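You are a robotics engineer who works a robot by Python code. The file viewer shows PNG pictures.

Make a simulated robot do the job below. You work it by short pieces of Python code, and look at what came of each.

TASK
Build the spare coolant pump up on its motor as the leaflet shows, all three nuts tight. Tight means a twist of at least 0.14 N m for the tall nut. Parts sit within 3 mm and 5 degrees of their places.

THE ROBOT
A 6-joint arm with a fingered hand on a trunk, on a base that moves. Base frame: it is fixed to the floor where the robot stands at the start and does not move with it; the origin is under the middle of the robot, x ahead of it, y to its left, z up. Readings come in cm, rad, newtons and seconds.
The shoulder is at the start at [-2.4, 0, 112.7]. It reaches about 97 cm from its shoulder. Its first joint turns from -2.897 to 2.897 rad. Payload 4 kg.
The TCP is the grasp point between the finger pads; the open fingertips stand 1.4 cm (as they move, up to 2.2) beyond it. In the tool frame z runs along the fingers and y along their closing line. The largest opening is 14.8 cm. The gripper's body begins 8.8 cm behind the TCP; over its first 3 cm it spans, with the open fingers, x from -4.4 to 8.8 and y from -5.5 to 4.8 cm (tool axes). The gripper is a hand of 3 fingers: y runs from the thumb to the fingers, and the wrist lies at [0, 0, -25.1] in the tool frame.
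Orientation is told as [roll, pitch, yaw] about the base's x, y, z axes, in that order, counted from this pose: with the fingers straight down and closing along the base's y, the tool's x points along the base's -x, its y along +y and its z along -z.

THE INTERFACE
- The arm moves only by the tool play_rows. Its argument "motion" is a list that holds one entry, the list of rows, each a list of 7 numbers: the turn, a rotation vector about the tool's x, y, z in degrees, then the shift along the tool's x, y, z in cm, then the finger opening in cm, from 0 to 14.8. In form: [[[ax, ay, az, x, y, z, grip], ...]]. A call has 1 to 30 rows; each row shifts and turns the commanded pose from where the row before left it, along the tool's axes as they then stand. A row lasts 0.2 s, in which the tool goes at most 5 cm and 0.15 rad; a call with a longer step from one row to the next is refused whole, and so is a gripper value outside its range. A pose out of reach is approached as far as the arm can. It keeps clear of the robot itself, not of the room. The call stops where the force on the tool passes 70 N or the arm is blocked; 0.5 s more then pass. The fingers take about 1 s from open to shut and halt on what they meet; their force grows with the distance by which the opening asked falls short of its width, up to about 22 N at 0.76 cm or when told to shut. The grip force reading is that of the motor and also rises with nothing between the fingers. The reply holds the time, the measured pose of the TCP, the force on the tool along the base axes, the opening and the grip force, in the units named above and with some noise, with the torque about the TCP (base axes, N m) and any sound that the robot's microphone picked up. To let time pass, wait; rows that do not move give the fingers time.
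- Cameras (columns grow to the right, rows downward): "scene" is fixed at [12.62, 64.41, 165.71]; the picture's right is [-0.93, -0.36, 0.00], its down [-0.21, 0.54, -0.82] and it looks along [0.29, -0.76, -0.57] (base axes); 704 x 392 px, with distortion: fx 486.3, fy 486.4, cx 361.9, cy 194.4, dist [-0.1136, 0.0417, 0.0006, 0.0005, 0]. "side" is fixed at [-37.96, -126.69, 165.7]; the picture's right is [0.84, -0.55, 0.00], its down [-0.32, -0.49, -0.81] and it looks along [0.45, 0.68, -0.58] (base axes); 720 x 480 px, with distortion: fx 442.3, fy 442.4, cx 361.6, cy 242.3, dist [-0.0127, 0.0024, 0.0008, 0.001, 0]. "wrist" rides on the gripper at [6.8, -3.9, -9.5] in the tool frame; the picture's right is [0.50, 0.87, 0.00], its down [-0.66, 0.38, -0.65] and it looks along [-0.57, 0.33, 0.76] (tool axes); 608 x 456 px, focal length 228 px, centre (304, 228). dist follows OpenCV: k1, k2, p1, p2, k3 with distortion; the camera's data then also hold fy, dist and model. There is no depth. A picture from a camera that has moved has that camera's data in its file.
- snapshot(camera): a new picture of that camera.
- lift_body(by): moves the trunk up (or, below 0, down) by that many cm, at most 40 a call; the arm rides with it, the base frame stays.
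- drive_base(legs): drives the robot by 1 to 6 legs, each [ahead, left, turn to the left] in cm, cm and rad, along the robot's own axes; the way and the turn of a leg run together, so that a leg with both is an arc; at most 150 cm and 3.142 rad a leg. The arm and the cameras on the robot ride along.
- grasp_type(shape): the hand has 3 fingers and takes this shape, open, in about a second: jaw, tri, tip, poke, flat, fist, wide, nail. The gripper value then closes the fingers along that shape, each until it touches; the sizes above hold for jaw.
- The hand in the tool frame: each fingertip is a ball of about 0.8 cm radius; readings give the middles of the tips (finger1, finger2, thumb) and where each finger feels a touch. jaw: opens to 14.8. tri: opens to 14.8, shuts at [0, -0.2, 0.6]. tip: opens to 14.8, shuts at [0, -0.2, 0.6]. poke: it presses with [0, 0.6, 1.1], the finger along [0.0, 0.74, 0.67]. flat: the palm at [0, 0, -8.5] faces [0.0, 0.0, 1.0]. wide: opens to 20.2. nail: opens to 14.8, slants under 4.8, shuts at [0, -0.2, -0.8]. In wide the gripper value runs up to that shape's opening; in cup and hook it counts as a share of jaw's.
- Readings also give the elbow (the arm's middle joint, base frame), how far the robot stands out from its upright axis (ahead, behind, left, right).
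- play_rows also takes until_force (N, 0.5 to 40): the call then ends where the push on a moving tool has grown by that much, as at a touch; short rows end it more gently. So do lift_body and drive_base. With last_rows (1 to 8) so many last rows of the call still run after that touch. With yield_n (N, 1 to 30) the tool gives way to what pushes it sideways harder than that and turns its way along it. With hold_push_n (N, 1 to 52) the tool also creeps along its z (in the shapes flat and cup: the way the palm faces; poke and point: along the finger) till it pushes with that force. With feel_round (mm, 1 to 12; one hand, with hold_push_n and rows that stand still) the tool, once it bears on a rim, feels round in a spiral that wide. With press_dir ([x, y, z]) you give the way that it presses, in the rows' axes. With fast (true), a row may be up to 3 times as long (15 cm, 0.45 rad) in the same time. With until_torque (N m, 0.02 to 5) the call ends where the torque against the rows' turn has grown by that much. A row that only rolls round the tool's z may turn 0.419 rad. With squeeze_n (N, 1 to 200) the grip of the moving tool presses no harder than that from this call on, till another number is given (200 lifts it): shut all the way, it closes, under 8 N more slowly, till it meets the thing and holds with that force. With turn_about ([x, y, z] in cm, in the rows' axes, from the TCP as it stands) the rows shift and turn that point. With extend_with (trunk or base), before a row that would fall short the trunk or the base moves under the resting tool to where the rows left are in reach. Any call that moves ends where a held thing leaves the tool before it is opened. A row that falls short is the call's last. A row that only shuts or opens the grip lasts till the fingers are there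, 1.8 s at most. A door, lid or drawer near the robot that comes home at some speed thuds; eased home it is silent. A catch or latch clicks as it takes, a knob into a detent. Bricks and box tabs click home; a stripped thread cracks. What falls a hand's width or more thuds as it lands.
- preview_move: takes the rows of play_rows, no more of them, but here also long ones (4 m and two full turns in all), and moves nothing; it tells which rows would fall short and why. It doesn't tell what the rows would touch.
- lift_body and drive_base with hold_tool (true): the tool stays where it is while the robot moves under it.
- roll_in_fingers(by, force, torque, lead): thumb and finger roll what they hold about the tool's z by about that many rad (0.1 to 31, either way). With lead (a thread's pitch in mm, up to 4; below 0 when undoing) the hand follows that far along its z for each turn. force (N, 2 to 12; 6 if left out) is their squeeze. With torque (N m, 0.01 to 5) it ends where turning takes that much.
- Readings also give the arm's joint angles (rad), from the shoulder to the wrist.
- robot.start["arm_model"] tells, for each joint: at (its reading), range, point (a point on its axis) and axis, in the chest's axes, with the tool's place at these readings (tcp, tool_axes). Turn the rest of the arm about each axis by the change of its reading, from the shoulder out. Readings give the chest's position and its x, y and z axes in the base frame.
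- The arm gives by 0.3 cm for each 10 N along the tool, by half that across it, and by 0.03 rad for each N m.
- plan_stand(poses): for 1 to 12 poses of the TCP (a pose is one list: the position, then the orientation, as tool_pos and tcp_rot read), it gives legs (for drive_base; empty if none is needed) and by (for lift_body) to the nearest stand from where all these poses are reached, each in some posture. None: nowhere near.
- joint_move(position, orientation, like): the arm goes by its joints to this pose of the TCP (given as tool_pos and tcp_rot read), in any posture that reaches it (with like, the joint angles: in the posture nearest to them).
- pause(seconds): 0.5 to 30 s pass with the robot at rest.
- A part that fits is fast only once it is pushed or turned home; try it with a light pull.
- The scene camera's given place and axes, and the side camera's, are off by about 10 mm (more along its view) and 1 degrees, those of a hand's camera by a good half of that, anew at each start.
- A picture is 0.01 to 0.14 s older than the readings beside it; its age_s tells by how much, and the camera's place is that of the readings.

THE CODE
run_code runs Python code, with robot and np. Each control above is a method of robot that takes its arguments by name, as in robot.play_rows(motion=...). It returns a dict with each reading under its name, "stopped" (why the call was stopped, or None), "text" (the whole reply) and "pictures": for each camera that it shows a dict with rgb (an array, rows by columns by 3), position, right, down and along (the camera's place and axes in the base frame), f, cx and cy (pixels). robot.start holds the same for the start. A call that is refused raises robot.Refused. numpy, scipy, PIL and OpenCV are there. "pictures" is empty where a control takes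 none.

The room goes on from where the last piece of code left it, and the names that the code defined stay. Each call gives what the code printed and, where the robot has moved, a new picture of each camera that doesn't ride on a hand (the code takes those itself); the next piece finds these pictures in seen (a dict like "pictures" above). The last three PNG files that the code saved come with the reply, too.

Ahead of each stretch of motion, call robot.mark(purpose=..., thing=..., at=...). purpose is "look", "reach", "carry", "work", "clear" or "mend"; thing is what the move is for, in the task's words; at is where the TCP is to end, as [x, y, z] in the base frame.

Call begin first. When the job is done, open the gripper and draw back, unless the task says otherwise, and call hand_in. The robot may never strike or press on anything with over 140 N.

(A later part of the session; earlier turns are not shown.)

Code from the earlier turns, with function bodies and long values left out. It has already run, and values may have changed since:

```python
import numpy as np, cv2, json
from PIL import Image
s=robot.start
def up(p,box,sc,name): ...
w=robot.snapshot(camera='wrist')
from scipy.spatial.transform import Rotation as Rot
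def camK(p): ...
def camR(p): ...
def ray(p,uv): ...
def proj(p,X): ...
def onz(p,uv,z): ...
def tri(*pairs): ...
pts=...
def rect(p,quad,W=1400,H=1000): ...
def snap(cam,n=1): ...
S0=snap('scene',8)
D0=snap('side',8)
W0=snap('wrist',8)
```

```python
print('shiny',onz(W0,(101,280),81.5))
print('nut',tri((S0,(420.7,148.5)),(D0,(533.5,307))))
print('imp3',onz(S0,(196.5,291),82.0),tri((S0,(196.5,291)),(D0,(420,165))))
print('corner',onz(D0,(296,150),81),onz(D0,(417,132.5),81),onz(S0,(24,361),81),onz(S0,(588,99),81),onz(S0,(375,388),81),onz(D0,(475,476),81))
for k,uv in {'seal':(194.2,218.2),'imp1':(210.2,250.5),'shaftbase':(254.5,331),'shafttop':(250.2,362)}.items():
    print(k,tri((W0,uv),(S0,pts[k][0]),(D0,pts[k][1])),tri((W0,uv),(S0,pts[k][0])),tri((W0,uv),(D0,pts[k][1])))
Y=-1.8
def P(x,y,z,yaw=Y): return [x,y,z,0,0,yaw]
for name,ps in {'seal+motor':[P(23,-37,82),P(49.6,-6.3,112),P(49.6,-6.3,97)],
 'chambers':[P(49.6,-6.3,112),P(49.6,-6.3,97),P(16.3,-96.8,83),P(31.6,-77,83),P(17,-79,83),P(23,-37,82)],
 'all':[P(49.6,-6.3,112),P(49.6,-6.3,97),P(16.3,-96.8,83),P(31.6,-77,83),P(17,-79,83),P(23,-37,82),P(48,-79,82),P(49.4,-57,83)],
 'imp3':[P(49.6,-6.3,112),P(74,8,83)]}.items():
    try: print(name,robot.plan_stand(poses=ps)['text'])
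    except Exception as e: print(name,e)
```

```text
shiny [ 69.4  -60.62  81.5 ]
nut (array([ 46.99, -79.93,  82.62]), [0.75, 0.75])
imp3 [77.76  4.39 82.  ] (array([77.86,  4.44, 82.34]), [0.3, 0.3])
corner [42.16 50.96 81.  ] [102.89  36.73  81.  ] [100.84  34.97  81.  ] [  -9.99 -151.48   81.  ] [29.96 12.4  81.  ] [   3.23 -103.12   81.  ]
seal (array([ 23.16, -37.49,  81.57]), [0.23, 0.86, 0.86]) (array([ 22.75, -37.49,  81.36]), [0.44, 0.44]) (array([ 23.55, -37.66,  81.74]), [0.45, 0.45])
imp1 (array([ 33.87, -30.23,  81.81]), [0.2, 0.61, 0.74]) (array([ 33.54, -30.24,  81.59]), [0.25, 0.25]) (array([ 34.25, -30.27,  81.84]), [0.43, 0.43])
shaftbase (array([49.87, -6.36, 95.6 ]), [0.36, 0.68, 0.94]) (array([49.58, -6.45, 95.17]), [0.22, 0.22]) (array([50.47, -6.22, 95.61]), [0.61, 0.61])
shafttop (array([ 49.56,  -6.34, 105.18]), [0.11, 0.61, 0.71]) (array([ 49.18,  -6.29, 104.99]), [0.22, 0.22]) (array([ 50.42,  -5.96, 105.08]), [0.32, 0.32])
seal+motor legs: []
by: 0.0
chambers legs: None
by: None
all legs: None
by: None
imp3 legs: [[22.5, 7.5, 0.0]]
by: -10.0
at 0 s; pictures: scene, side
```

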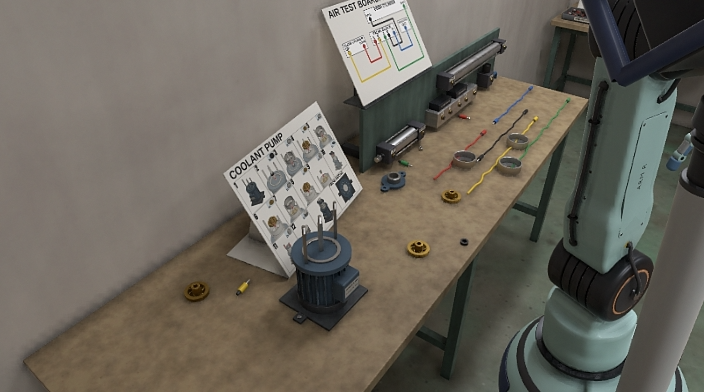

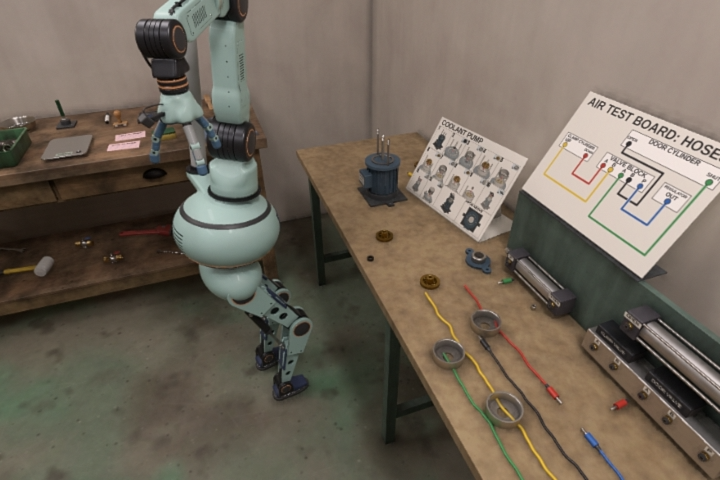

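```python
R0=np.diag([-1.,1,-1])
def Rof(rpy): return Rot.from_euler('xyz',rpy).as_matrix()@R0
def rpy_of(R): return Rot.from_matrix(R@R0).as_euler('xyz')
class St: pass
st=St(); st.last=robot.start; st.grip=14.8
def sync(r):
    st.last=r; st.p=np.array(r['tool_pos'],float); st.R=Rof(r['tcp_rot'])
def show(r,keys=('t','tool_pos','tcp_rot','ft_force','torque','opening','finger_force','fingertips','joint angles')):
    print('stopped:',r['stopped'],'|',' '.join(f"{k}={np.round(r[k],3).tolist()}" for k in keys if k in r))
    known=('t:','tool_pos','tcp_rot','ft_force','torque','opening','finger_force','shape','fingertips','joint angles','elbow','trunk travel','robot x','stands out','chest')
    ex=[l for l in r['text'].split('\n') if not l.startswith(known)]
    if ex: print('   ',ex)
robot.mark(purpose='reach',thing='shaft seal',at=[23.1,-37.5,81.5])
r=robot.grasp_type(shape='nail'); show(r)
r=robot.joint_move(position=[23.1,-37.5,101],orientation=[0,0,-1.3],like=[0.96,0.3,0,1.7,0,1.1,-1.2]); show(r); sync(r)
print(r['text'])
W1=snap('wrist',4); up(W1,(0,0,608,456),2.2,'a.png')
```

```text
stopped: None | t=0.9 tool_pos=[-20.07, -26.74, 122.28] tcp_rot=[-0.003, -0.003, 0.001] ft_force=[0.2, -0.9, 0.8] torque=[-0.04, 0.0, -0.01] opening=14.78 finger_force=0.1 fingertips=[[7.17, 4.17, 0.58], [-7.16, 4.07, 0.68], [0.05, -8.18, 0.6]] joint angles=[2.26, -0.093, 0.0, 1.936, 0.106, 1.384, 2.428]
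stopped: None | t=5.1 tool_pos=[23.24, -37.46, 101.09] tcp_rot=[-0.002, 0.001, -1.301] ft_force=[-0.5, -0.9, 1.1] torque=[0.04, 0.0, -0.02] opening=14.78 finger_force=0.1 fingertips=[[7.17, 4.17, 0.58], [-7.16, 4.07, 0.68], [0.05, -8.18, 0.6]] joint angles=[1.009, 0.298, 0.0, 1.929, 0.145, 0.85, -1.37]
t: 5.1
tool_pos: [23.24, -37.46, 101.09]
tcp_rot: [-0.002, 0.001, -1.301]
ft_force: [-0.5, -0.9, 1.1]
torque: [0.04, 0.0, -0.02]
opening: 14.78
finger_force: 0.1
shape: nail
fingertips: [[7.17, 4.17, 0.58], [-7.16, 4.07, 0.68], [0.05, -8.18, 0.6]]
joint angles: [1.009, 0.298, 0.0, 1.929, 0.145, 0.85, -1.37]
elbow: [9.84, -12.44, 145.61]
trunk travel left (down, up): [-27.6, 4.0]
robot x, y, heading: [0.02, -0.06, -0.001]
stands out: [30.2, 27.7, 35.5, 44.5]
chest position: [-5.29, 0.05, 113.06]
chest axes: [[0.9914, 0.0, -0.1307], [0.0, 1.0, 0.0], [0.1307, 0.0, 0.9914]]
at 5 s; pictures: scene, side, a.png
```

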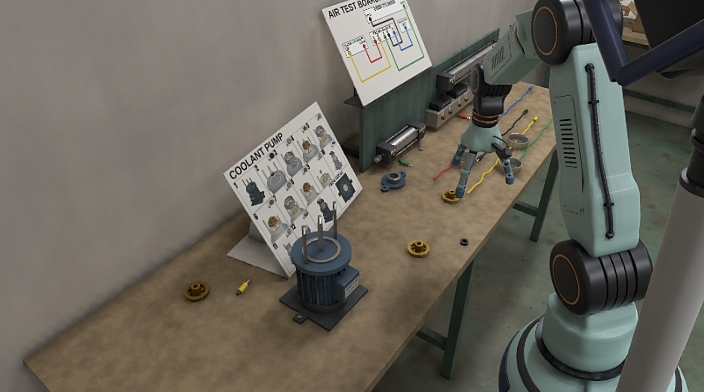

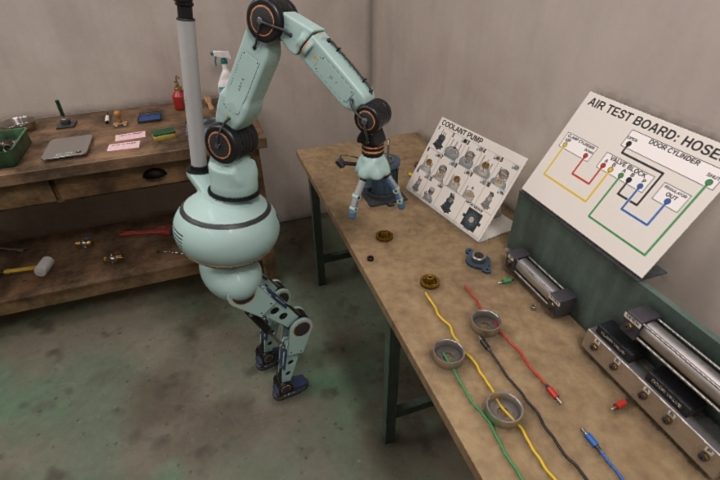

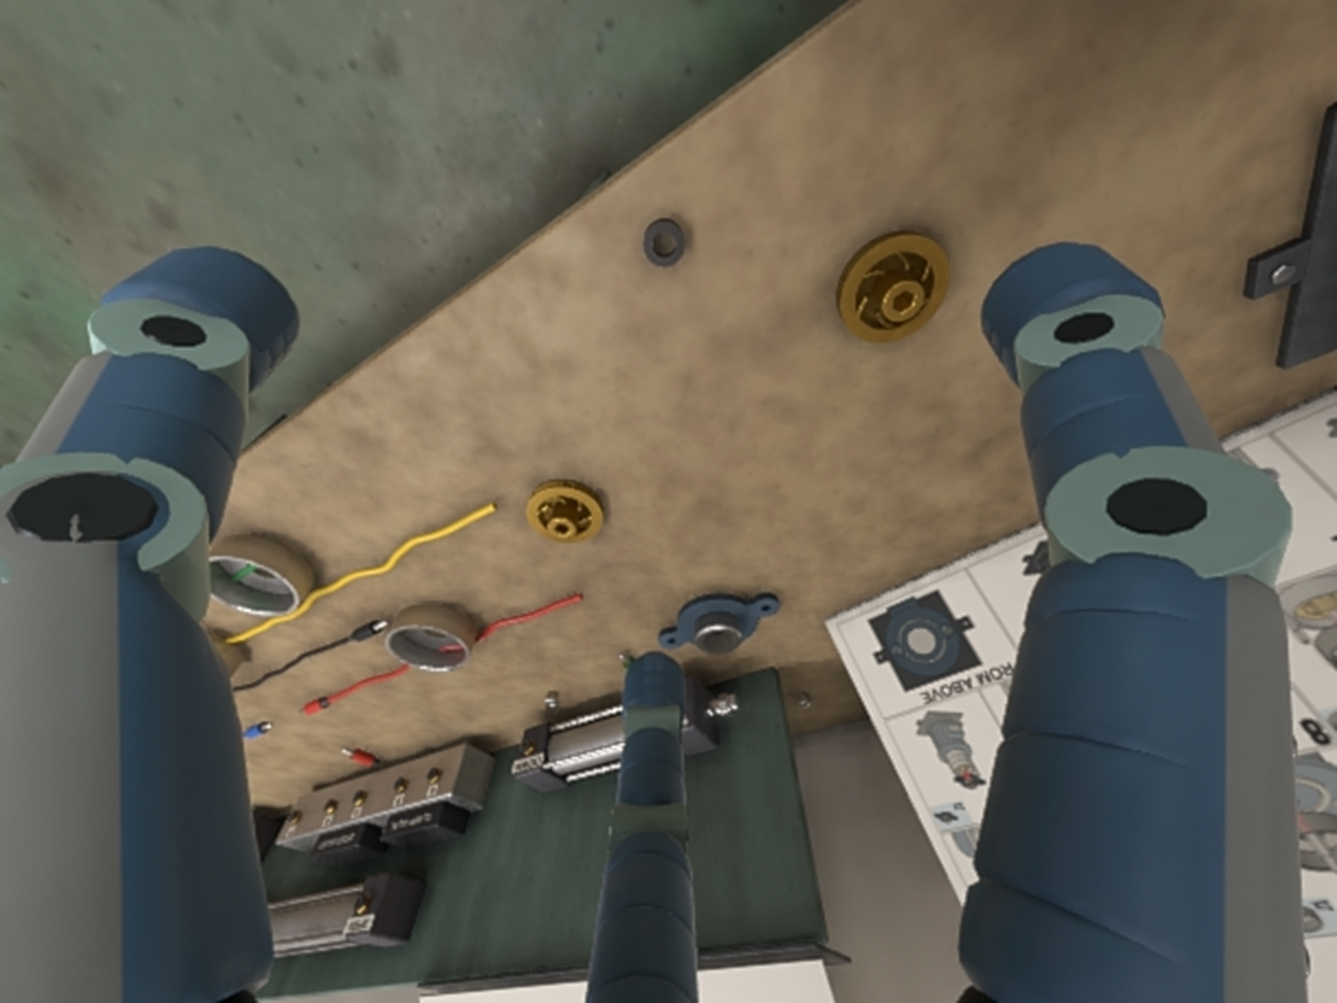

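```python
def tile(imgs,name,cols=3,size=480):
    rows=(len(imgs)+cols-1)//cols
    T=Image.new('RGB',(cols*size,rows*size))
    for i,(p,c,h) in enumerate(imgs):
        a=p['rgb'] if isinstance(p,dict) else p
        c=[int(round(c[0])),int(round(c[1]))]
        T.paste(Image.fromarray(a).crop((c[0]-h,c[1]-h,c[0]+h,c[1]+h)).resize((size,size),Image.BICUBIC),((i%cols)*size,(i//cols)*size))
    T.save(name)
tile([(W1,(302,110),20),(W1,(406,130),30),(W1,(257,232),24),(W1,(327,284),32),(W1,(366,319),16),(W1,(251,319),16)],'a.png')
print(tri((W0,(194.2,218.2)),(W1,(301.5,109.7))))
print(tri((W0,(101,280)),(W1,(365.5,318.5))))
print(tri((D0,(533.5,307)),(W1,(250.7,318.5)),(S0,(420.7,148.5))))
print('board corner',onz(W1,(353,304),81))
```

```text
(array([ 22.19, -37.23,  82.39]), [0.36, 0.36])
(array([ 70.22, -60.84,  80.6 ]), [0.43, 0.43])
(array([ 47.07, -79.79,  82.31]), [0.91, 0.45, 0.66])
board corner [ 60.84 -58.15  81.  ]
at 5 s; pictures: a.png
```

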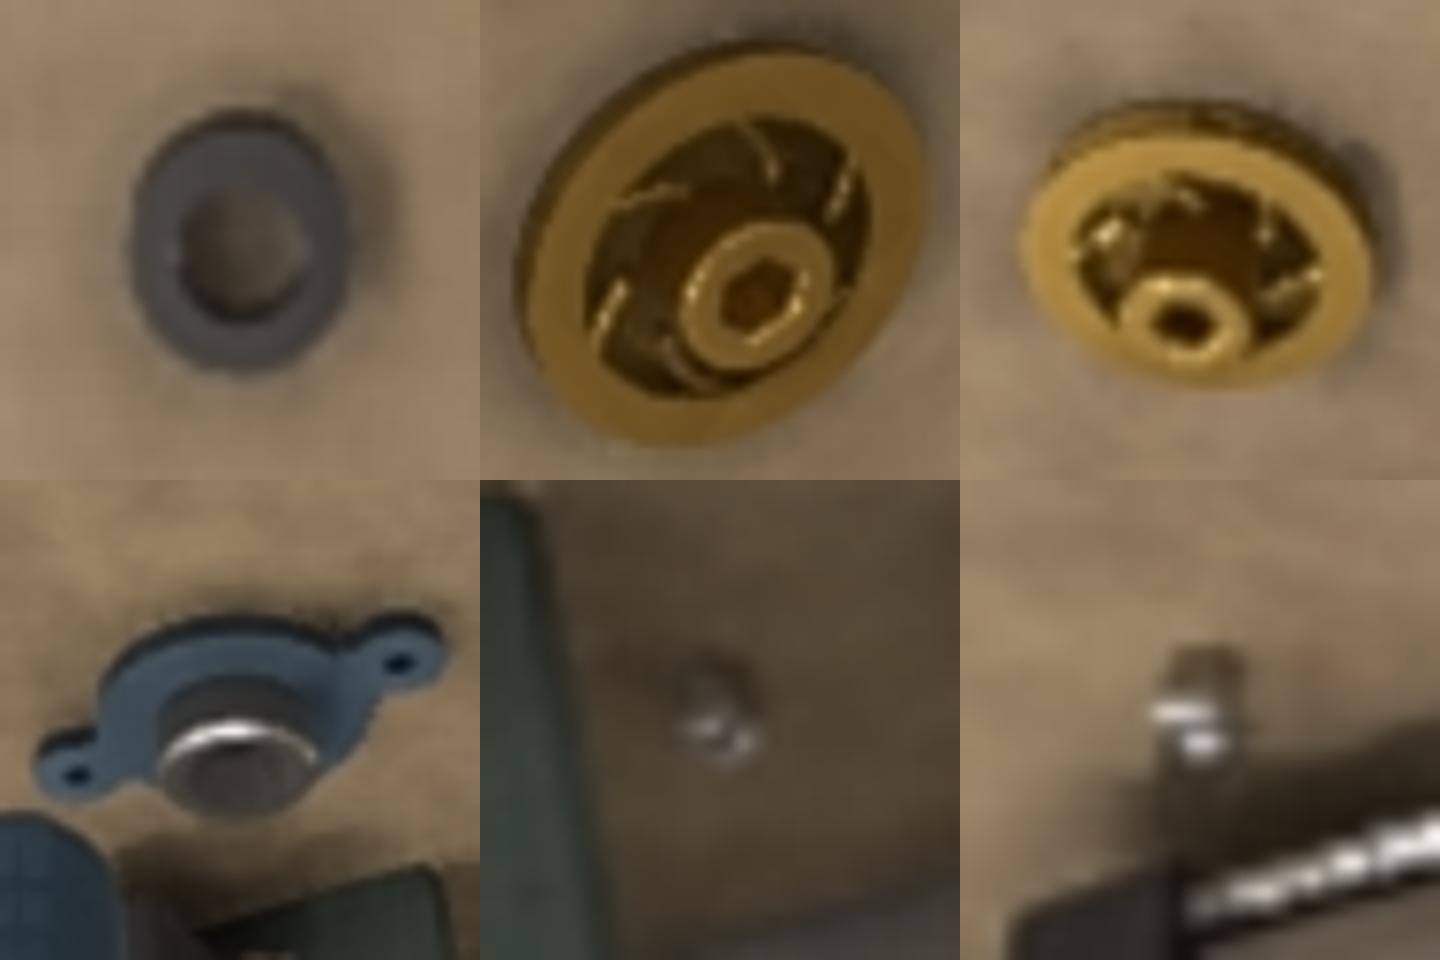

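```python
from scipy.spatial.transform import Slerp
from scipy.interpolate import PchipInterpolator
def mkrows(wps,vmax=3.5,wmax=0.13,ease=True,nmin=1,p0=None,Rs=None,g0=None):
    # wps: list of (pos, R or yaw or None, grip or None); smooth path through them
    p0=st.p if p0 is None else p0; Rs=st.R if Rs is None else Rs; g0=st.grip if g0 is None else g0
    Ps=[np.array(p0,float)];RR=[Rs];G=[g0]
    for p,R,g in wps:
        Ps.append(np.array(p,float)); RR.append(RR[-1] if R is None else (Rof([0,0,R]) if np.isscalar(R) else R)); G.append(G[-1] if g is None else g)
    L=[0]
    for i in range(1,len(Ps)):
        L.append(L[-1]+max(np.linalg.norm(Ps[i]-Ps[i-1])/vmax,Rot.from_matrix(RR[i-1].T@RR[i]).magnitude()/wmax,1e-3))
    L=np.array(L); fp=PchipInterpolator(L,np.array(Ps)) if len(Ps)>2 else (lambda u: Ps[0]+(Ps[1]-Ps[0])*u/L[1])
    sl=Slerp(L,Rot.from_matrix(np.array(RR)))
    n=max(nmin,int(np.ceil(L[-1]+(1.5 if ease and L[-1]>1 else 0))))
    while True:
        wv=np.ones(n)
        if ease and n>=3:
            wv[0]=0.5;wv[-1]=0.35
            if n>=5: wv[-2]=0.75;wv[1]=0.9
        u=np.minimum(np.cumsum(wv)/wv.sum()*L[-1],L[-1])
        rows=[];p=Ps[0];R=RR[0];ok=True
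        for x in u:
            q=fp(x);Q=sl(x).as_matrix()
            rv=Rot.from_matrix(R.T@Q).as_rotvec();d=R.T@(q-p)
            if np.linalg.norm(d)>4.9 or np.linalg.norm(rv)>0.148: ok=False;break
            rows.append([*np.degrees(rv),*d,float(np.interp(x,L,G))]);p=q;R=Q
        if ok: break
        n+=1
    return [[float(v) for v in r] for r in rows],Ps[-1],RR[-1],G[-1]
def go(wps,quiet=False,tail=0,vmax=3.5,wmax=0.13,ease=True,nmin=1,**kw):
    rows,p,R,g=mkrows(wps,vmax,wmax,ease,nmin)
    rows+= [[0,0,0,0,0,0,float(g)]]*tail
    for i in range(0,len(rows),30):
        r=robot.play_rows(motion=[rows[i:i+30]],**kw)
        if r['stopped']: break
    st.last=r;st.grip=g
    if r['stopped'] or 'hold_push_n' in kw or 'yield_n' in kw or np.linalg.norm(np.array(r['tool_pos'])-p)>0.8: sync(r)
    else: st.p=p;st.R=R
    if not quiet: show(r)
    return r
def prev(wps,**kw):
    rows,p,R,g=mkrows(wps,**kw); print(len(rows),robot.preview_move(motion=[rows[:30]])['text'])
views={}
def wsnap(name,n=3):
    p=snap('wrist',n); p['tp']=np.array(st.last['tool_pos'],float); p['tR']=Rof(st.last['tcp_rot']); p['tips']=np.array(st.last['fingertips']); views[name]=p; return p
W0['tp']=np.array(s['tool_pos']);W0['tR']=Rof(s['tcp_rot']);views['W0']=W0
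W1['tp']=np.array(r['tool_pos']);W1['tR']=Rof(r['tcp_rot']);views['W1']=W1
print(onz(W1,(301.7,110.5),81.7))
st.p=np.array([23.1,-37.5,101.]);st.R=Rof([0,0,-1.3])
r=go([([22.6,-37.4,86.5],-1.8,3.4)],vmax=2.5,wmax=0.1,tail=2)
W2=wsnap('W2'); up(W2,(0,0,608,456),2.2,'a.png')
```

```text
[ 22.35 -37.03  81.7 ]
stopped: None | t=7.6 tool_pos=[22.58, -37.48, 86.57] tcp_rot=[-0.004, 0.0, -1.798] ft_force=[0.2, 0.4, 0.1] torque=[0.0, 0.0, -0.01] opening=3.34 finger_force=0.1 fingertips=[[1.89, 1.07, -1.03], [-1.79, 1.0, -0.96], [0.1, -2.83, -0.69]] joint angles=[0.983, 0.571, 0.0, 2.012, 0.222, 0.497, -0.946]
    ['mean force: [0.12, 0.42, -0.25]', "joints allow a turn about the tool's z of: [3.84, -1.92]"]
at 8 s; pictures: scene, side, a.png
```

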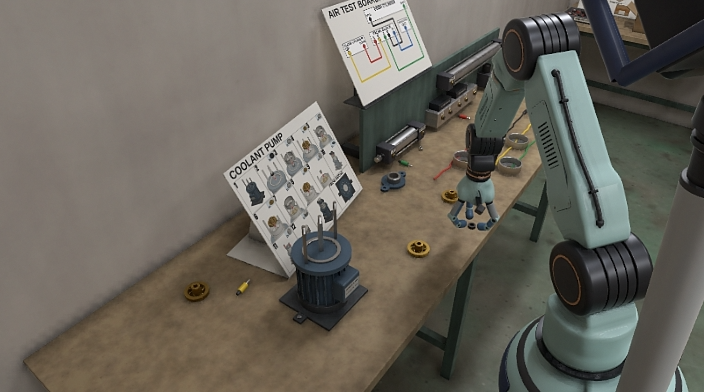

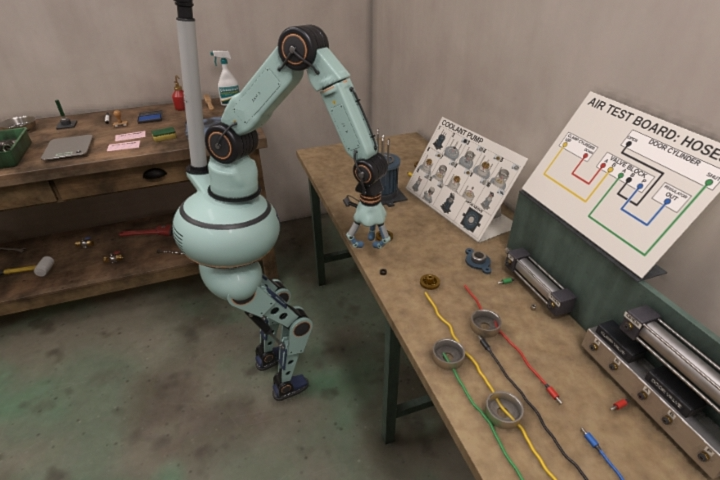

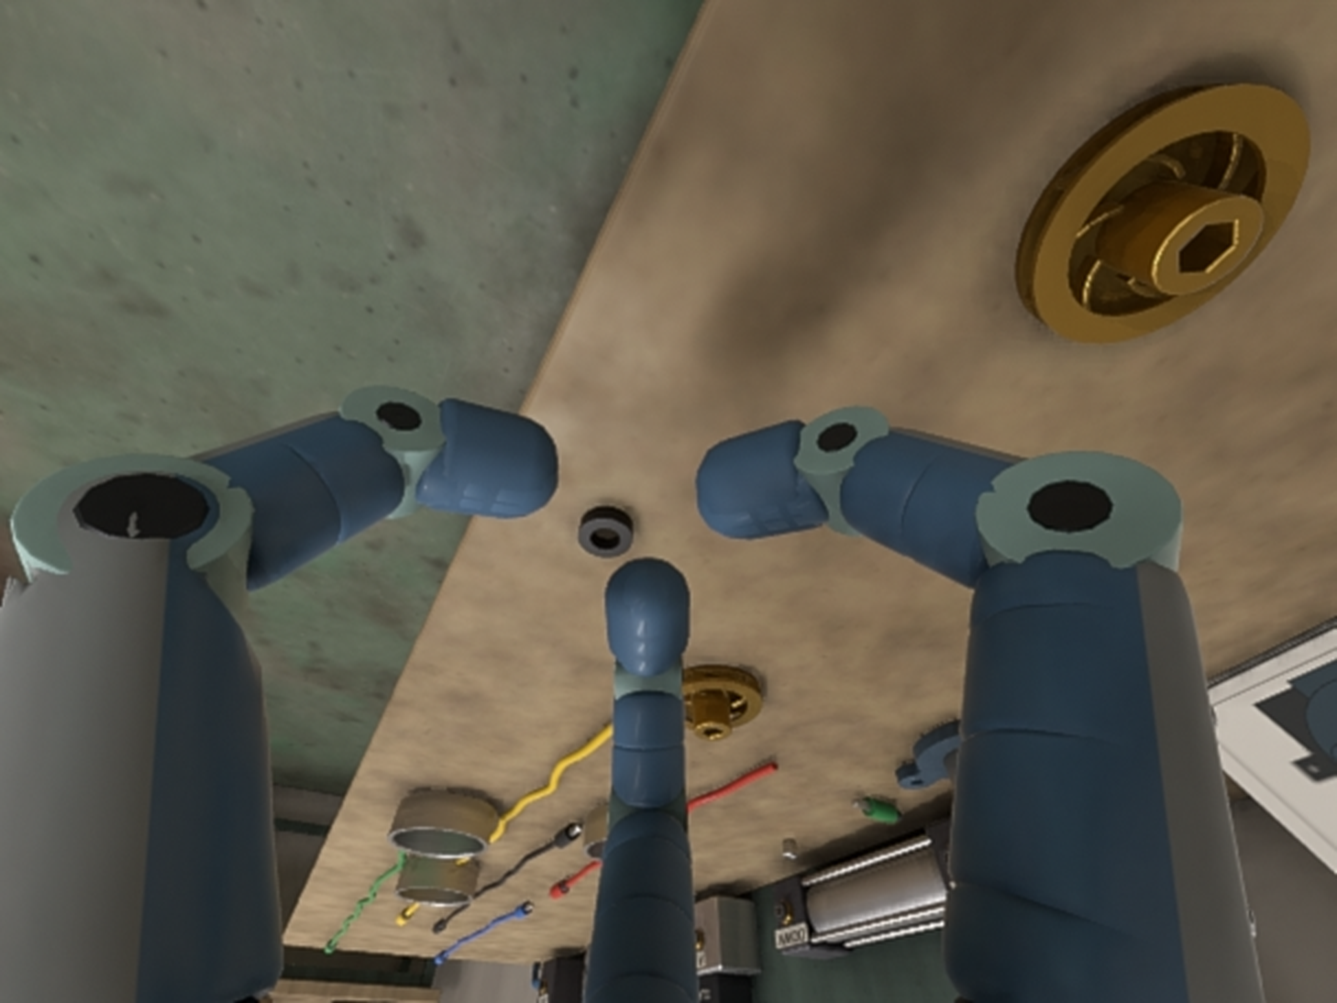

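```python
S1=snap('scene',3);D1=snap('side',3);W2b=wsnap('W2b')
tile([(S0,(468,232),24),(S1,(468,232),24),(W2,(275,242),24),(D0,(378,262),24),(D1,(378,262),24),(W2b,(275,242),24)],'a.png')
print(tri((W2,(275.3,242.5)),(D1,(383,272)),(S1,(471.5,225))))
for z in (81,81.5,82): print(onz(W2,(275.3,243.5),z))
print('imp1 hub',tri((W1,(410.4,136.6)),(W2,(549.3,111))))
print('imp2 hub',tri((W1,(255.3,239.7)),(W2,(323.5,332.5))))
```

```text
(array([ 22.48, -44.72,  81.59]), [0.55, 0.98, 0.45])
[ 22.11 -44.95  81.  ]
[ 22.05 -44.45  81.5 ]
[ 21.99 -43.95  82.  ]
imp1 hub (array([ 32.85, -29.55,  83.5 ]), [0.14, 0.14])
imp2 hub (array([ 30.58, -55.88,  83.24]), [0.07, 0.07])
at 8 s; pictures: a.png
```

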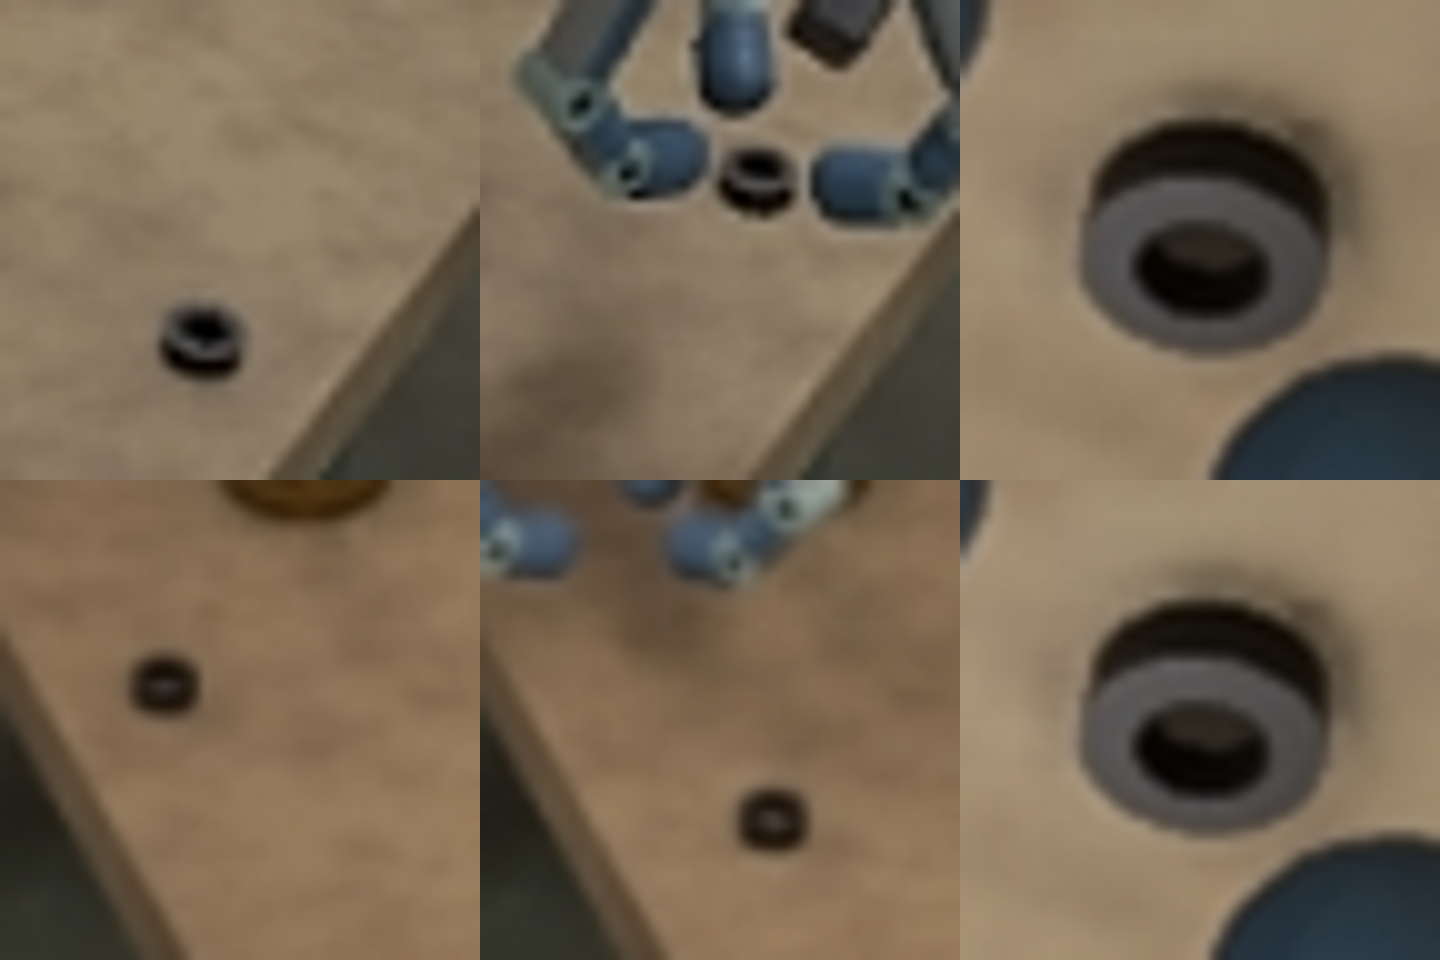

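```python
from scipy.optimize import least_squares
cal=np.zeros(6)  # rotation (rad) and shift (cm), in the camera's axes
def cc(p,c=None):
    c=cal if c is None else c
    Rc=camR(p).T; U,_,Vt=np.linalg.svd(Rc); Rc=U@Vt
    R2=Rc@Rot.from_rotvec(c[:3]).as_matrix()
    q=dict(p); q['position']=np.array(p['position'])+Rc@c[3:]; q['right'],q['down'],q['along']=R2.T; return q
def pj(p,X):
    Xc=(np.atleast_2d(X)-p['position'])@camR(p).T
    return np.stack([p['f']*Xc[:,0]/Xc[:,2]+p['cx']-PO,p['f']*Xc[:,1]/Xc[:,2]+p['cy']-PO],1),Xc[:,2]
PO=0.0
def ortho(p,c,half,z,res=0.1):
    n=int(2*half/res); g=(np.arange(n)-(n-1)/2)*res
    # picture: right = -y, down = -x (as the robot sees it from above)
    X=np.stack([np.repeat(c[0]-g,n),np.tile(c[1]-g,n),np.full(n*n,z)],1)
    if 'dist' in p: uv=proj(p,X); d=np.ones(n*n)
    else: uv,d=pj(p,X)
    uv[d<0.5]=-10
    im=cv2.remap(p['rgb'],uv[:,0].reshape(n,n).astype(np.float32),uv[:,1].reshape(n,n).astype(np.float32),cv2.INTER_CUBIC)
    return im,X.reshape(n,n,3),uv.reshape(n,n,2)
for nm in ('W1','W2'):
    p=views[nm]; print(pj(p,p['tp']+p['tips']@p['tR'].T)[0]*2.2)
ims=[ortho(views[k],(35,-48),32,81,0.13)[0] for k in ('W0','W1','W2')]
Image.fromarray(np.hstack(ims)).save('a.png')
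```

```text
Traceback (most recent call last):
  File "code10", line 23, in <module>
    p=views[nm]; print(pj(p,p['tp']+p['tips']@p['tR'].T)[0]*2.2)
                                    ~^^^^^^^^
KeyError: 'tips'
at 8 s; pictures: none, as the robot has not moved
```

```python
W1['tips']=np.array(s['fingertips']);W0['tips']=np.array(s['fingertips'])
for nm in ('W1','W2'):
    p=views[nm]; print(pj(p,p['tp']+p['tips']@p['tR'].T)[0]*2.2)
    print(p['tR'].T@(p['position']-p['tp']),np.round(camR(p)@p['tR'],4).tolist(),p['f'])
ims=[ortho(views[k],(35,-48),32,81,0.13)[0] for k in ('W0','W1','W2')]
Image.fromarray(np.hstack(ims)).save('a.png')
```

```text
[[1034.81  315.73]
 [ 668.15  657.91]
 [ 313.5   314.8 ]]
[ 6.75 -3.95 -9.34] [[0.5004, 0.8658, -0.0008], [-0.6559, 0.3785, -0.653], [-0.5652, 0.3273, 0.7574]] 228.4
[[756.42 483.02]
 [667.21 578.22]
 [554.46 458.76]]
[ 6.75 -3.89 -9.31] [[0.4986, 0.8669, -0.0024], [-0.6552, 0.3751, -0.6559], [-0.5678, 0.3286, 0.7548]] 228.4
at 8 s; pictures: a.png
```

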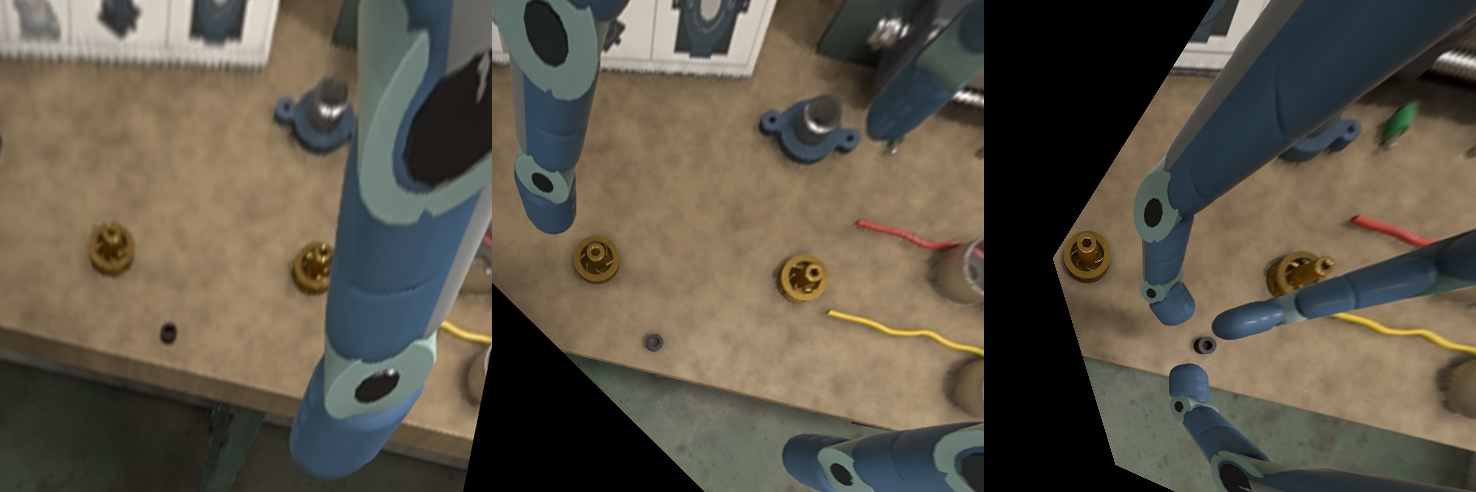

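```python
from scipy import ndimage as ndi
def tablemask(im):
    f=im.astype(float)+1; rg=f[...,0]/f[...,1]; gb=f[...,1]/f[...,2]
    return (rg>1.12)&(rg<1.36)&(gb>1.15)&(gb<1.5)&(f[...,0]>70)
def hp(im,res):
    g=np.log(im.astype(np.float32).mean(2)+1); m=tablemask(im).astype(np.float32)
    def nb(s): return ndi.gaussian_filter(g*m,s)/(ndi.gaussian_filter(m,s)+1e-4)
    return (nb(0.2/res)-nb(1.2/res)).astype(np.float32),ndi.binary_erosion(ndi.binary_opening(m>0),iterations=3)
def match(a,b,c,half,z,res=0.12,w=2.6,srch=1.6,step=2.5,thr=0.8):
    A,XA,UA=ortho(cc(views[a]),c,half,z,res);B,XB,UB=ortho(cc(views[b]),c,half,z,res)
    ha,ma=hp(A,res);hb,mb=hp(B,res);W=int(w/res);S=int(srch/res);n=len(A);out=[]
    for i in range(W+S,n-W-S,int(step/res)):
        for j in range(W+S,n-W-S,int(step/res)):
            if ma[i-W:i+W+1,j-W:j+W+1].mean()<0.99 or mb[i-W:i+W+1,j-W:j+W+1].mean()<0.97: continue
            m=cv2.matchTemplate(hb[i-W-S:i+W+S+1,j-W-S:j+W+S+1],ha[i-W:i+W+1,j-W:j+W+1],cv2.TM_CCOEFF_NORMED)
            y,x=np.unravel_index(m.argmax(),m.shape)
            if m.max()<thr or y in(0,2*S) or x in (0,2*S): continue
            dy=(m[y-1,x]-m[y+1,x])/(2*(m[y-1,x]-2*m[y,x]+m[y+1,x]));dx=(m[y,x-1]-m[y,x+1])/(2*(m[y,x-1]-2*m[y,x]+m[y,x+1]))
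            X=XA[i,j]-res*np.array([y+dy-S,x+dx-S,0])
            out.append((a,UA[i,j].copy(),b,pj(cc(views[b]),X)[0][0],float(m.max())))
    return out
def backz(p,uv,z):
    uv=np.atleast_2d(uv); v=np.c_[(uv[:,0]+PO-p['cx'])/p['f'],(uv[:,1]+PO-p['cy'])/p['f'],np.ones(len(uv))]@camR(p)
    return p['position']+v*((np.asarray(z)-p['position'][2])/v[:,2])[:,None]
PO=0.5
zt=80.8
M=[]
for a,b in (('W0','W1'),('W1','W2'),('W0','W2')):
    m=match(a,b,(35,-42),34,zt,thr=0.7); print(a,b,len(m)); M+=m
def solve(M,extra=None,zprior=(81,1.0)):
    groups={}
    for a,ua,b,ub,q in M: groups.setdefault((a,b),[]).append((*ua,*ub))
    groups={k:np.array(v) for k,v in groups.items()}
    def res(x):
        out=[x[:3]/0.01,x[3:6]/0.4,[(x[6]-zprior[0])/zprior[1]]]
        for (a,b),g in groups.items():
            pa,pb=cc(views[a],x[:6]),cc(views[b],x[:6])
            Xa=backz(pa,g[:,:2],x[6]);Xb=backz(pb,g[:,2:],x[6])
            d=np.maximum(np.linalg.norm(Xa-pa['position'],axis=1),np.linalg.norm(Xb-pb['position'],axis=1))
            out.append(((Xa-Xb)[:,:2]/(0.05+0.003*d)[:,None]).ravel())
        if extra: out.append(extra(x))
        return np.concatenate(out)
    o=least_squares(res,np.r_[cal,zt],loss='soft_l1')
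    C=np.linalg.inv(o.jac.T@o.jac)
    print('cal',np.round(o.x,4).tolist(),'sd',np.round(np.sqrt(np.diag(C)),4).tolist(),'rms',np.sqrt(np.mean(o.fun[7:]**2)))
    return o.x
x=solve(M)
```

```text
W0 W1 113
W1 W2 41
W0 W2 12
cal [0.0022, 0.0045, 0.0008, 0.3484, 0.3379, 0.2639, 81.0871] sd [0.0017, 0.0014, 0.0015, 0.085, 0.3252, 0.3696, 0.4847] rms 0.2581878942826315
at 8 s; pictures: none, as the robot has not moved
```

```python
cal=x[:6].copy();zt=x[6]
def overlay(p,curves,name,box=(0,0,608,456),sc=2.2):
    im=np.array(Image.fromarray(p['rgb']).crop(box).resize((int((box[2]-box[0])*sc),int((box[3]-box[1])*sc)),Image.BICUBIC))
    for uv,col in curves:
        q=((np.asarray(uv)+0.5-np.array(box[:2]))*sc-0.5)
        for a in q: cv2.circle(im,(int(round(a[0]*16)),int(round(a[1]*16))),14,col,-1,cv2.LINE_AA,4)
    if name: Image.fromarray(im).save(name)
    return im
th=np.linspace(0,2*np.pi,40,endpoint=False)
def circ(c,r,R=np.eye(3)): return np.array(c)+r*np.c_[np.cos(th),np.sin(th),0*th]@R.T
def ballc(p,X,r):
    v=X-p['position'];v/=np.linalg.norm(v);a=np.cross(v,[0,0,1.]);a/=np.linalg.norm(a);b=np.cross(v,a)
    return pj(p,circ(X,r,np.c_[a,b,v]))[0]
p=cc(W2)
c=backz(p,(275.4,244.1),zt+0.75)[0];print(c)
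overlay(p,[(ballc(p,p['tp']+p['tR']@t,0.8),(255,255,0)) for t in p['tips']]+[(pj(p,circ(c,1.0))[0],(255,0,0)),(pj(p,circ(c,.55))[0],(255,0,0)),(pj(p,circ(c-[0,0,.75],1.0))[0],(0,255,0))],'a.png',(190,170,390,320),6)
```

```text
[ 22.62 -44.47  81.84]
at 8 s; pictures: a.png
```

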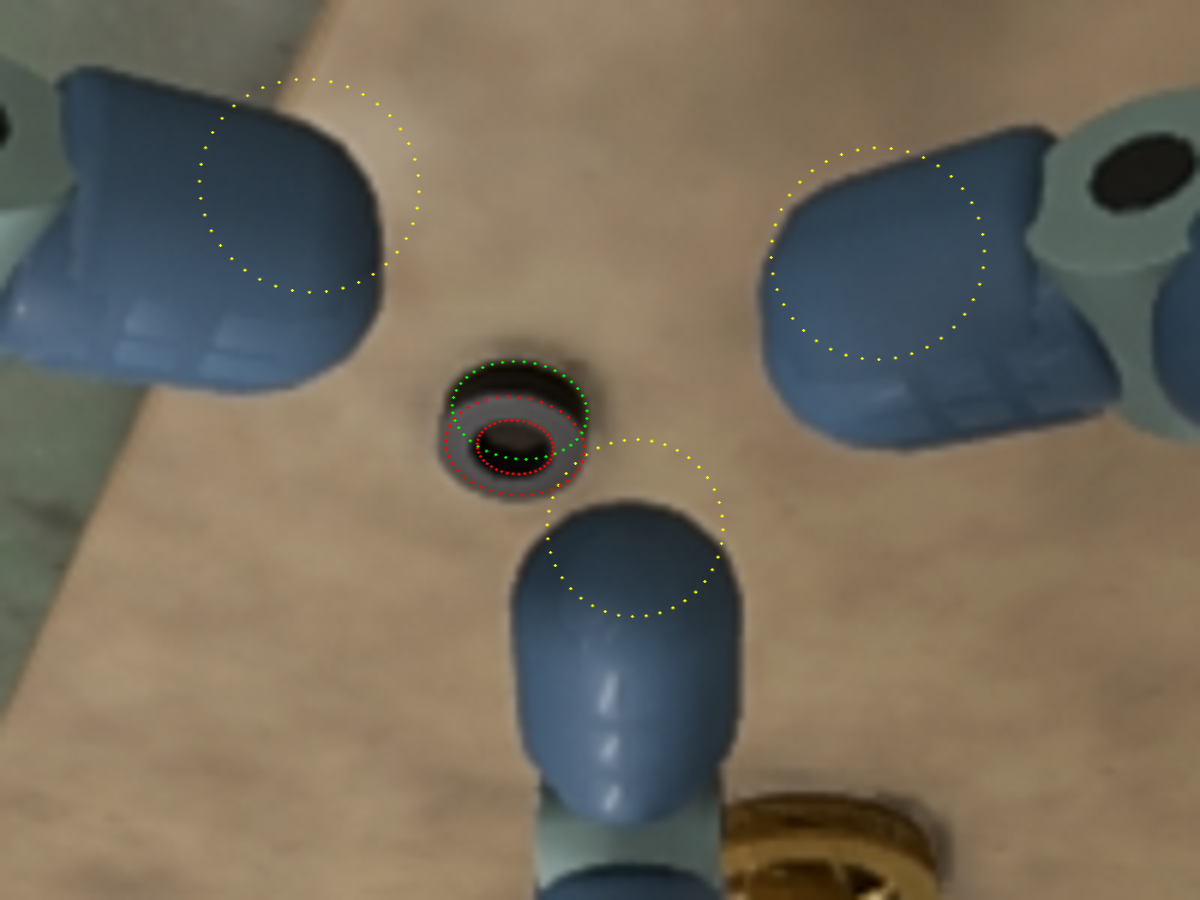

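```python
YM=-1.8
def tcp_for(c,yaw,oy=-0.3,ox=0.0):
    R=Rof([0,0,yaw]); return np.array(c,float)-R@np.array([ox,oy,0])
seal=np.array([22.62,-44.47])
robot.mark(purpose='reach',thing='shaft seal',at=tcp_for([*seal,81.0],YM).tolist())
r=go([(tcp_for([22.62,-43.3,84.6],YM),None,3.4),(tcp_for([*seal,82.8],YM),None,3.4)],vmax=2.0,tail=2)
W3=wsnap('W3');p=cc(W3)
overlay(p,[(ballc(p,p['tp']+p['tR']@t,0.8),(255,255,0)) for t in p['tips']]+[(pj(p,circ(c,1.05))[0],(255,0,0)),(pj(p,circ(c,.57))[0],(255,0,0)),(pj(p,circ(c-[0,0,.75],1.05))[0],(0,255,0))],'a.png',(190,130,390,300),6)
```

```text
stopped: None | t=9.4 tool_pos=[22.8, -44.56, 82.7] tcp_rot=[-0.006, 0.0, -1.798] ft_force=[1.2, -0.7, -0.3] torque=[0.0, -0.03, -0.02] opening=3.35 finger_force=0.0 fingertips=[[2.09, 1.2, -0.78], [-2.19, 1.2, -0.79], [-0.08, -2.44, -0.81]] joint angles=[1.045, 0.756, 0.0, 1.773, 0.208, 0.559, -0.99]
    ['mean force: [-0.37, -0.2, -0.5]', "joints allow a turn about the tool's z of: [4.014, -1.92]"]
at 9 s; pictures: scene, side, a.png
```

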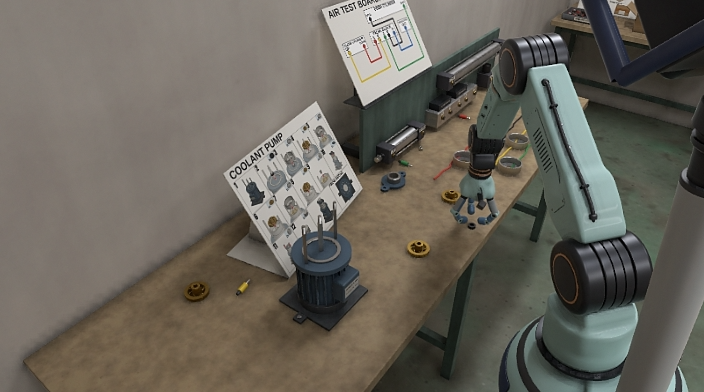

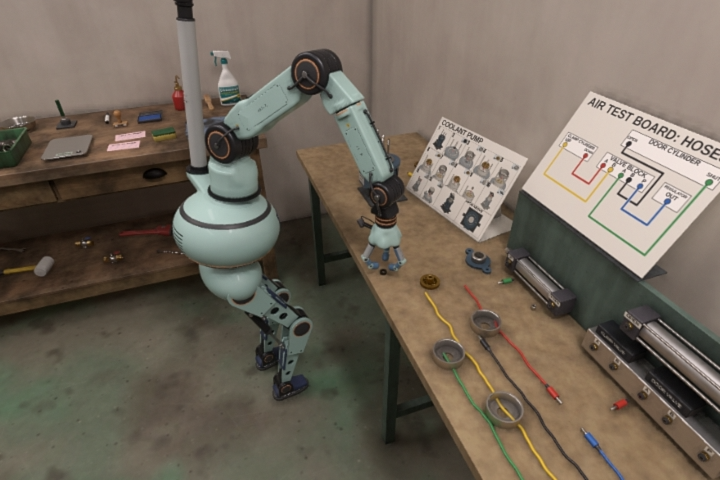

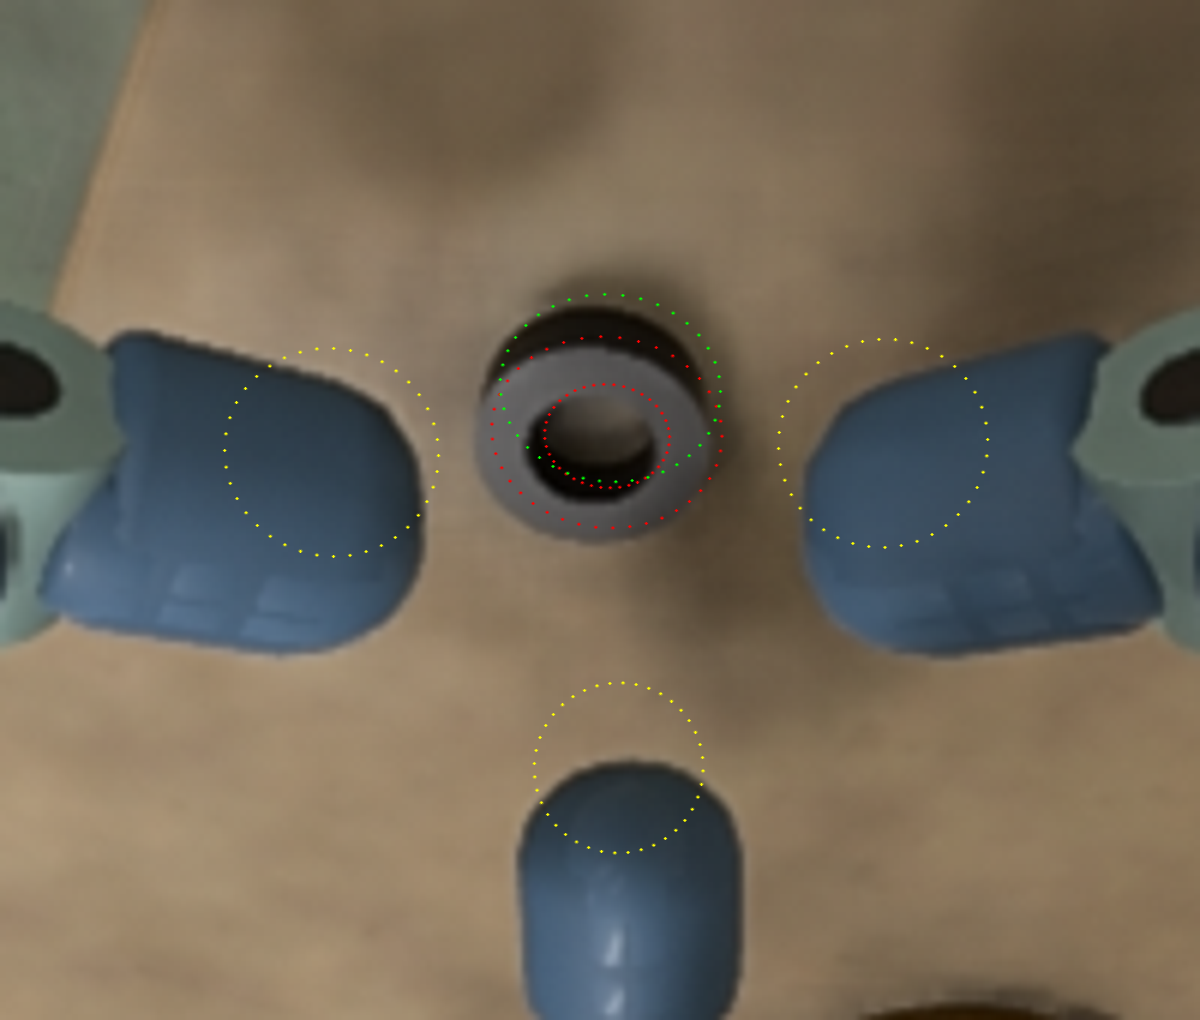

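```python
c=backz(cc(W3),(288.7,203.7),zt+0.75)[0];print(c)
seal=c[:2].copy()
t=tcp_for([*seal,81.9],YM,oy=-0.05)
r=go([(t,None,3.4),([t[0],t[1],79.8],None,3.4)],vmax=0.35,ease=False,until_force=3)
```

```text
[ 22.54 -44.58  81.84]
stopped: None | t=11.5 tool_pos=[22.46, -44.67, 79.99] tcp_rot=[-0.006, 0.0, -1.796] ft_force=[0.3, 1.3, 2.3] torque=[0.0, -0.01, -0.01] opening=3.33 finger_force=0.1 fingertips=[[2.09, 1.2, -0.78], [-2.19, 1.2, -0.79], [-0.08, -2.44, -0.81]] joint angles=[1.045, 0.817, 0.0, 1.763, 0.225, 0.51, -1.011]
    ['touch: [[1.73, 1.1, 0.04], [-1.63, 1.16, -0.02], [0.0, -2.3, 0.03]]', "joints allow a turn about the tool's z of: [4.014, -1.92]"]
at 12 s; pictures: scene, side
```

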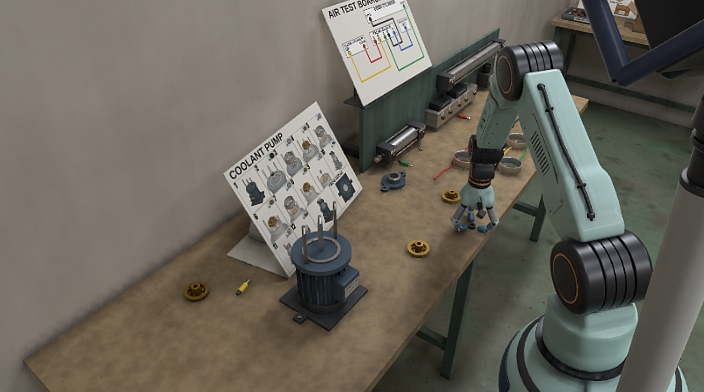

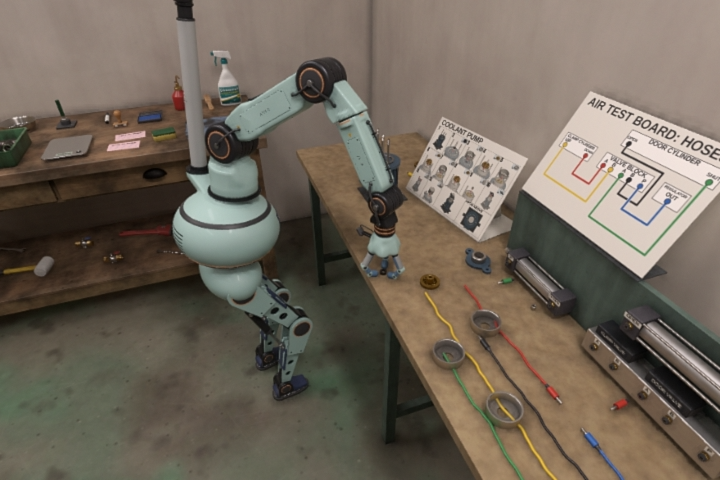

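```python
W4=wsnap('W4')
def grip(g,**kw):
    r=robot.play_rows(motion=[[[0,0,0,0,0,0,float(g)]]],**kw); st.last=r; st.grip=g
    if 'hold_push_n' in kw or r['stopped']: sync(r)
    show(r); return r
r=grip(0,squeeze_n=5,hold_push_n=3)
W5=wsnap('W5')
robot.mark(purpose='carry',thing='shaft seal',at=[49.6,-6.3,96.0])
r=go([(st.p+[0,0,3.2],None,0)],vmax=0.8,ease=False)
W6=wsnap('W6')
tile([(W4,(294,228),60),(W5,(294,228),60),(W6,(294,228),60)],'a.png')
```

```text
stopped: None | t=12.2 tool_pos=[22.45, -44.66, 79.97] tcp_rot=[-0.006, 0.0, -1.798] ft_force=[-0.5, 0.6, 1.5] torque=[0.0, 0.01, -0.03] opening=2.24 finger_force=0.2 fingertips=[[1.64, 0.92, -0.95], [-1.59, 0.89, -0.88], [-0.03, -1.81, -0.86]] joint angles=[1.045, 0.817, 0.0, 1.763, 0.225, 0.508, -1.011]
    ['touch: [[1.36, 0.78, -0.3], [-1.42, 0.79, -0.31], [0.0, -1.56, -0.19]]', "joints allow a turn about the tool's z of: [4.014, -1.92]"]
stopped: None | t=13.7 tool_pos=[22.78, -44.57, 83.0] tcp_rot=[-0.004, 0.0, -1.798] ft_force=[-0.4, -0.6, -0.6] torque=[0.0, 0.02, 0.03] opening=1.85 finger_force=4.9 fingertips=[[1.55, 0.78, -0.97], [-1.4, 0.77, -0.9], [0.06, -1.69, -0.82]] joint angles=[1.051, 0.749, 0.0, 1.778, 0.208, 0.56, -0.995]
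    ['touch: [[0.91, 0.54, -0.9], [-0.85, 0.51, -0.92], [-0.04, -1.07, -0.91]]', "joints allow a turn about the tool's z of: [4.014, -1.92]"]
at 14 s; pictures: scene, side, a.png
```

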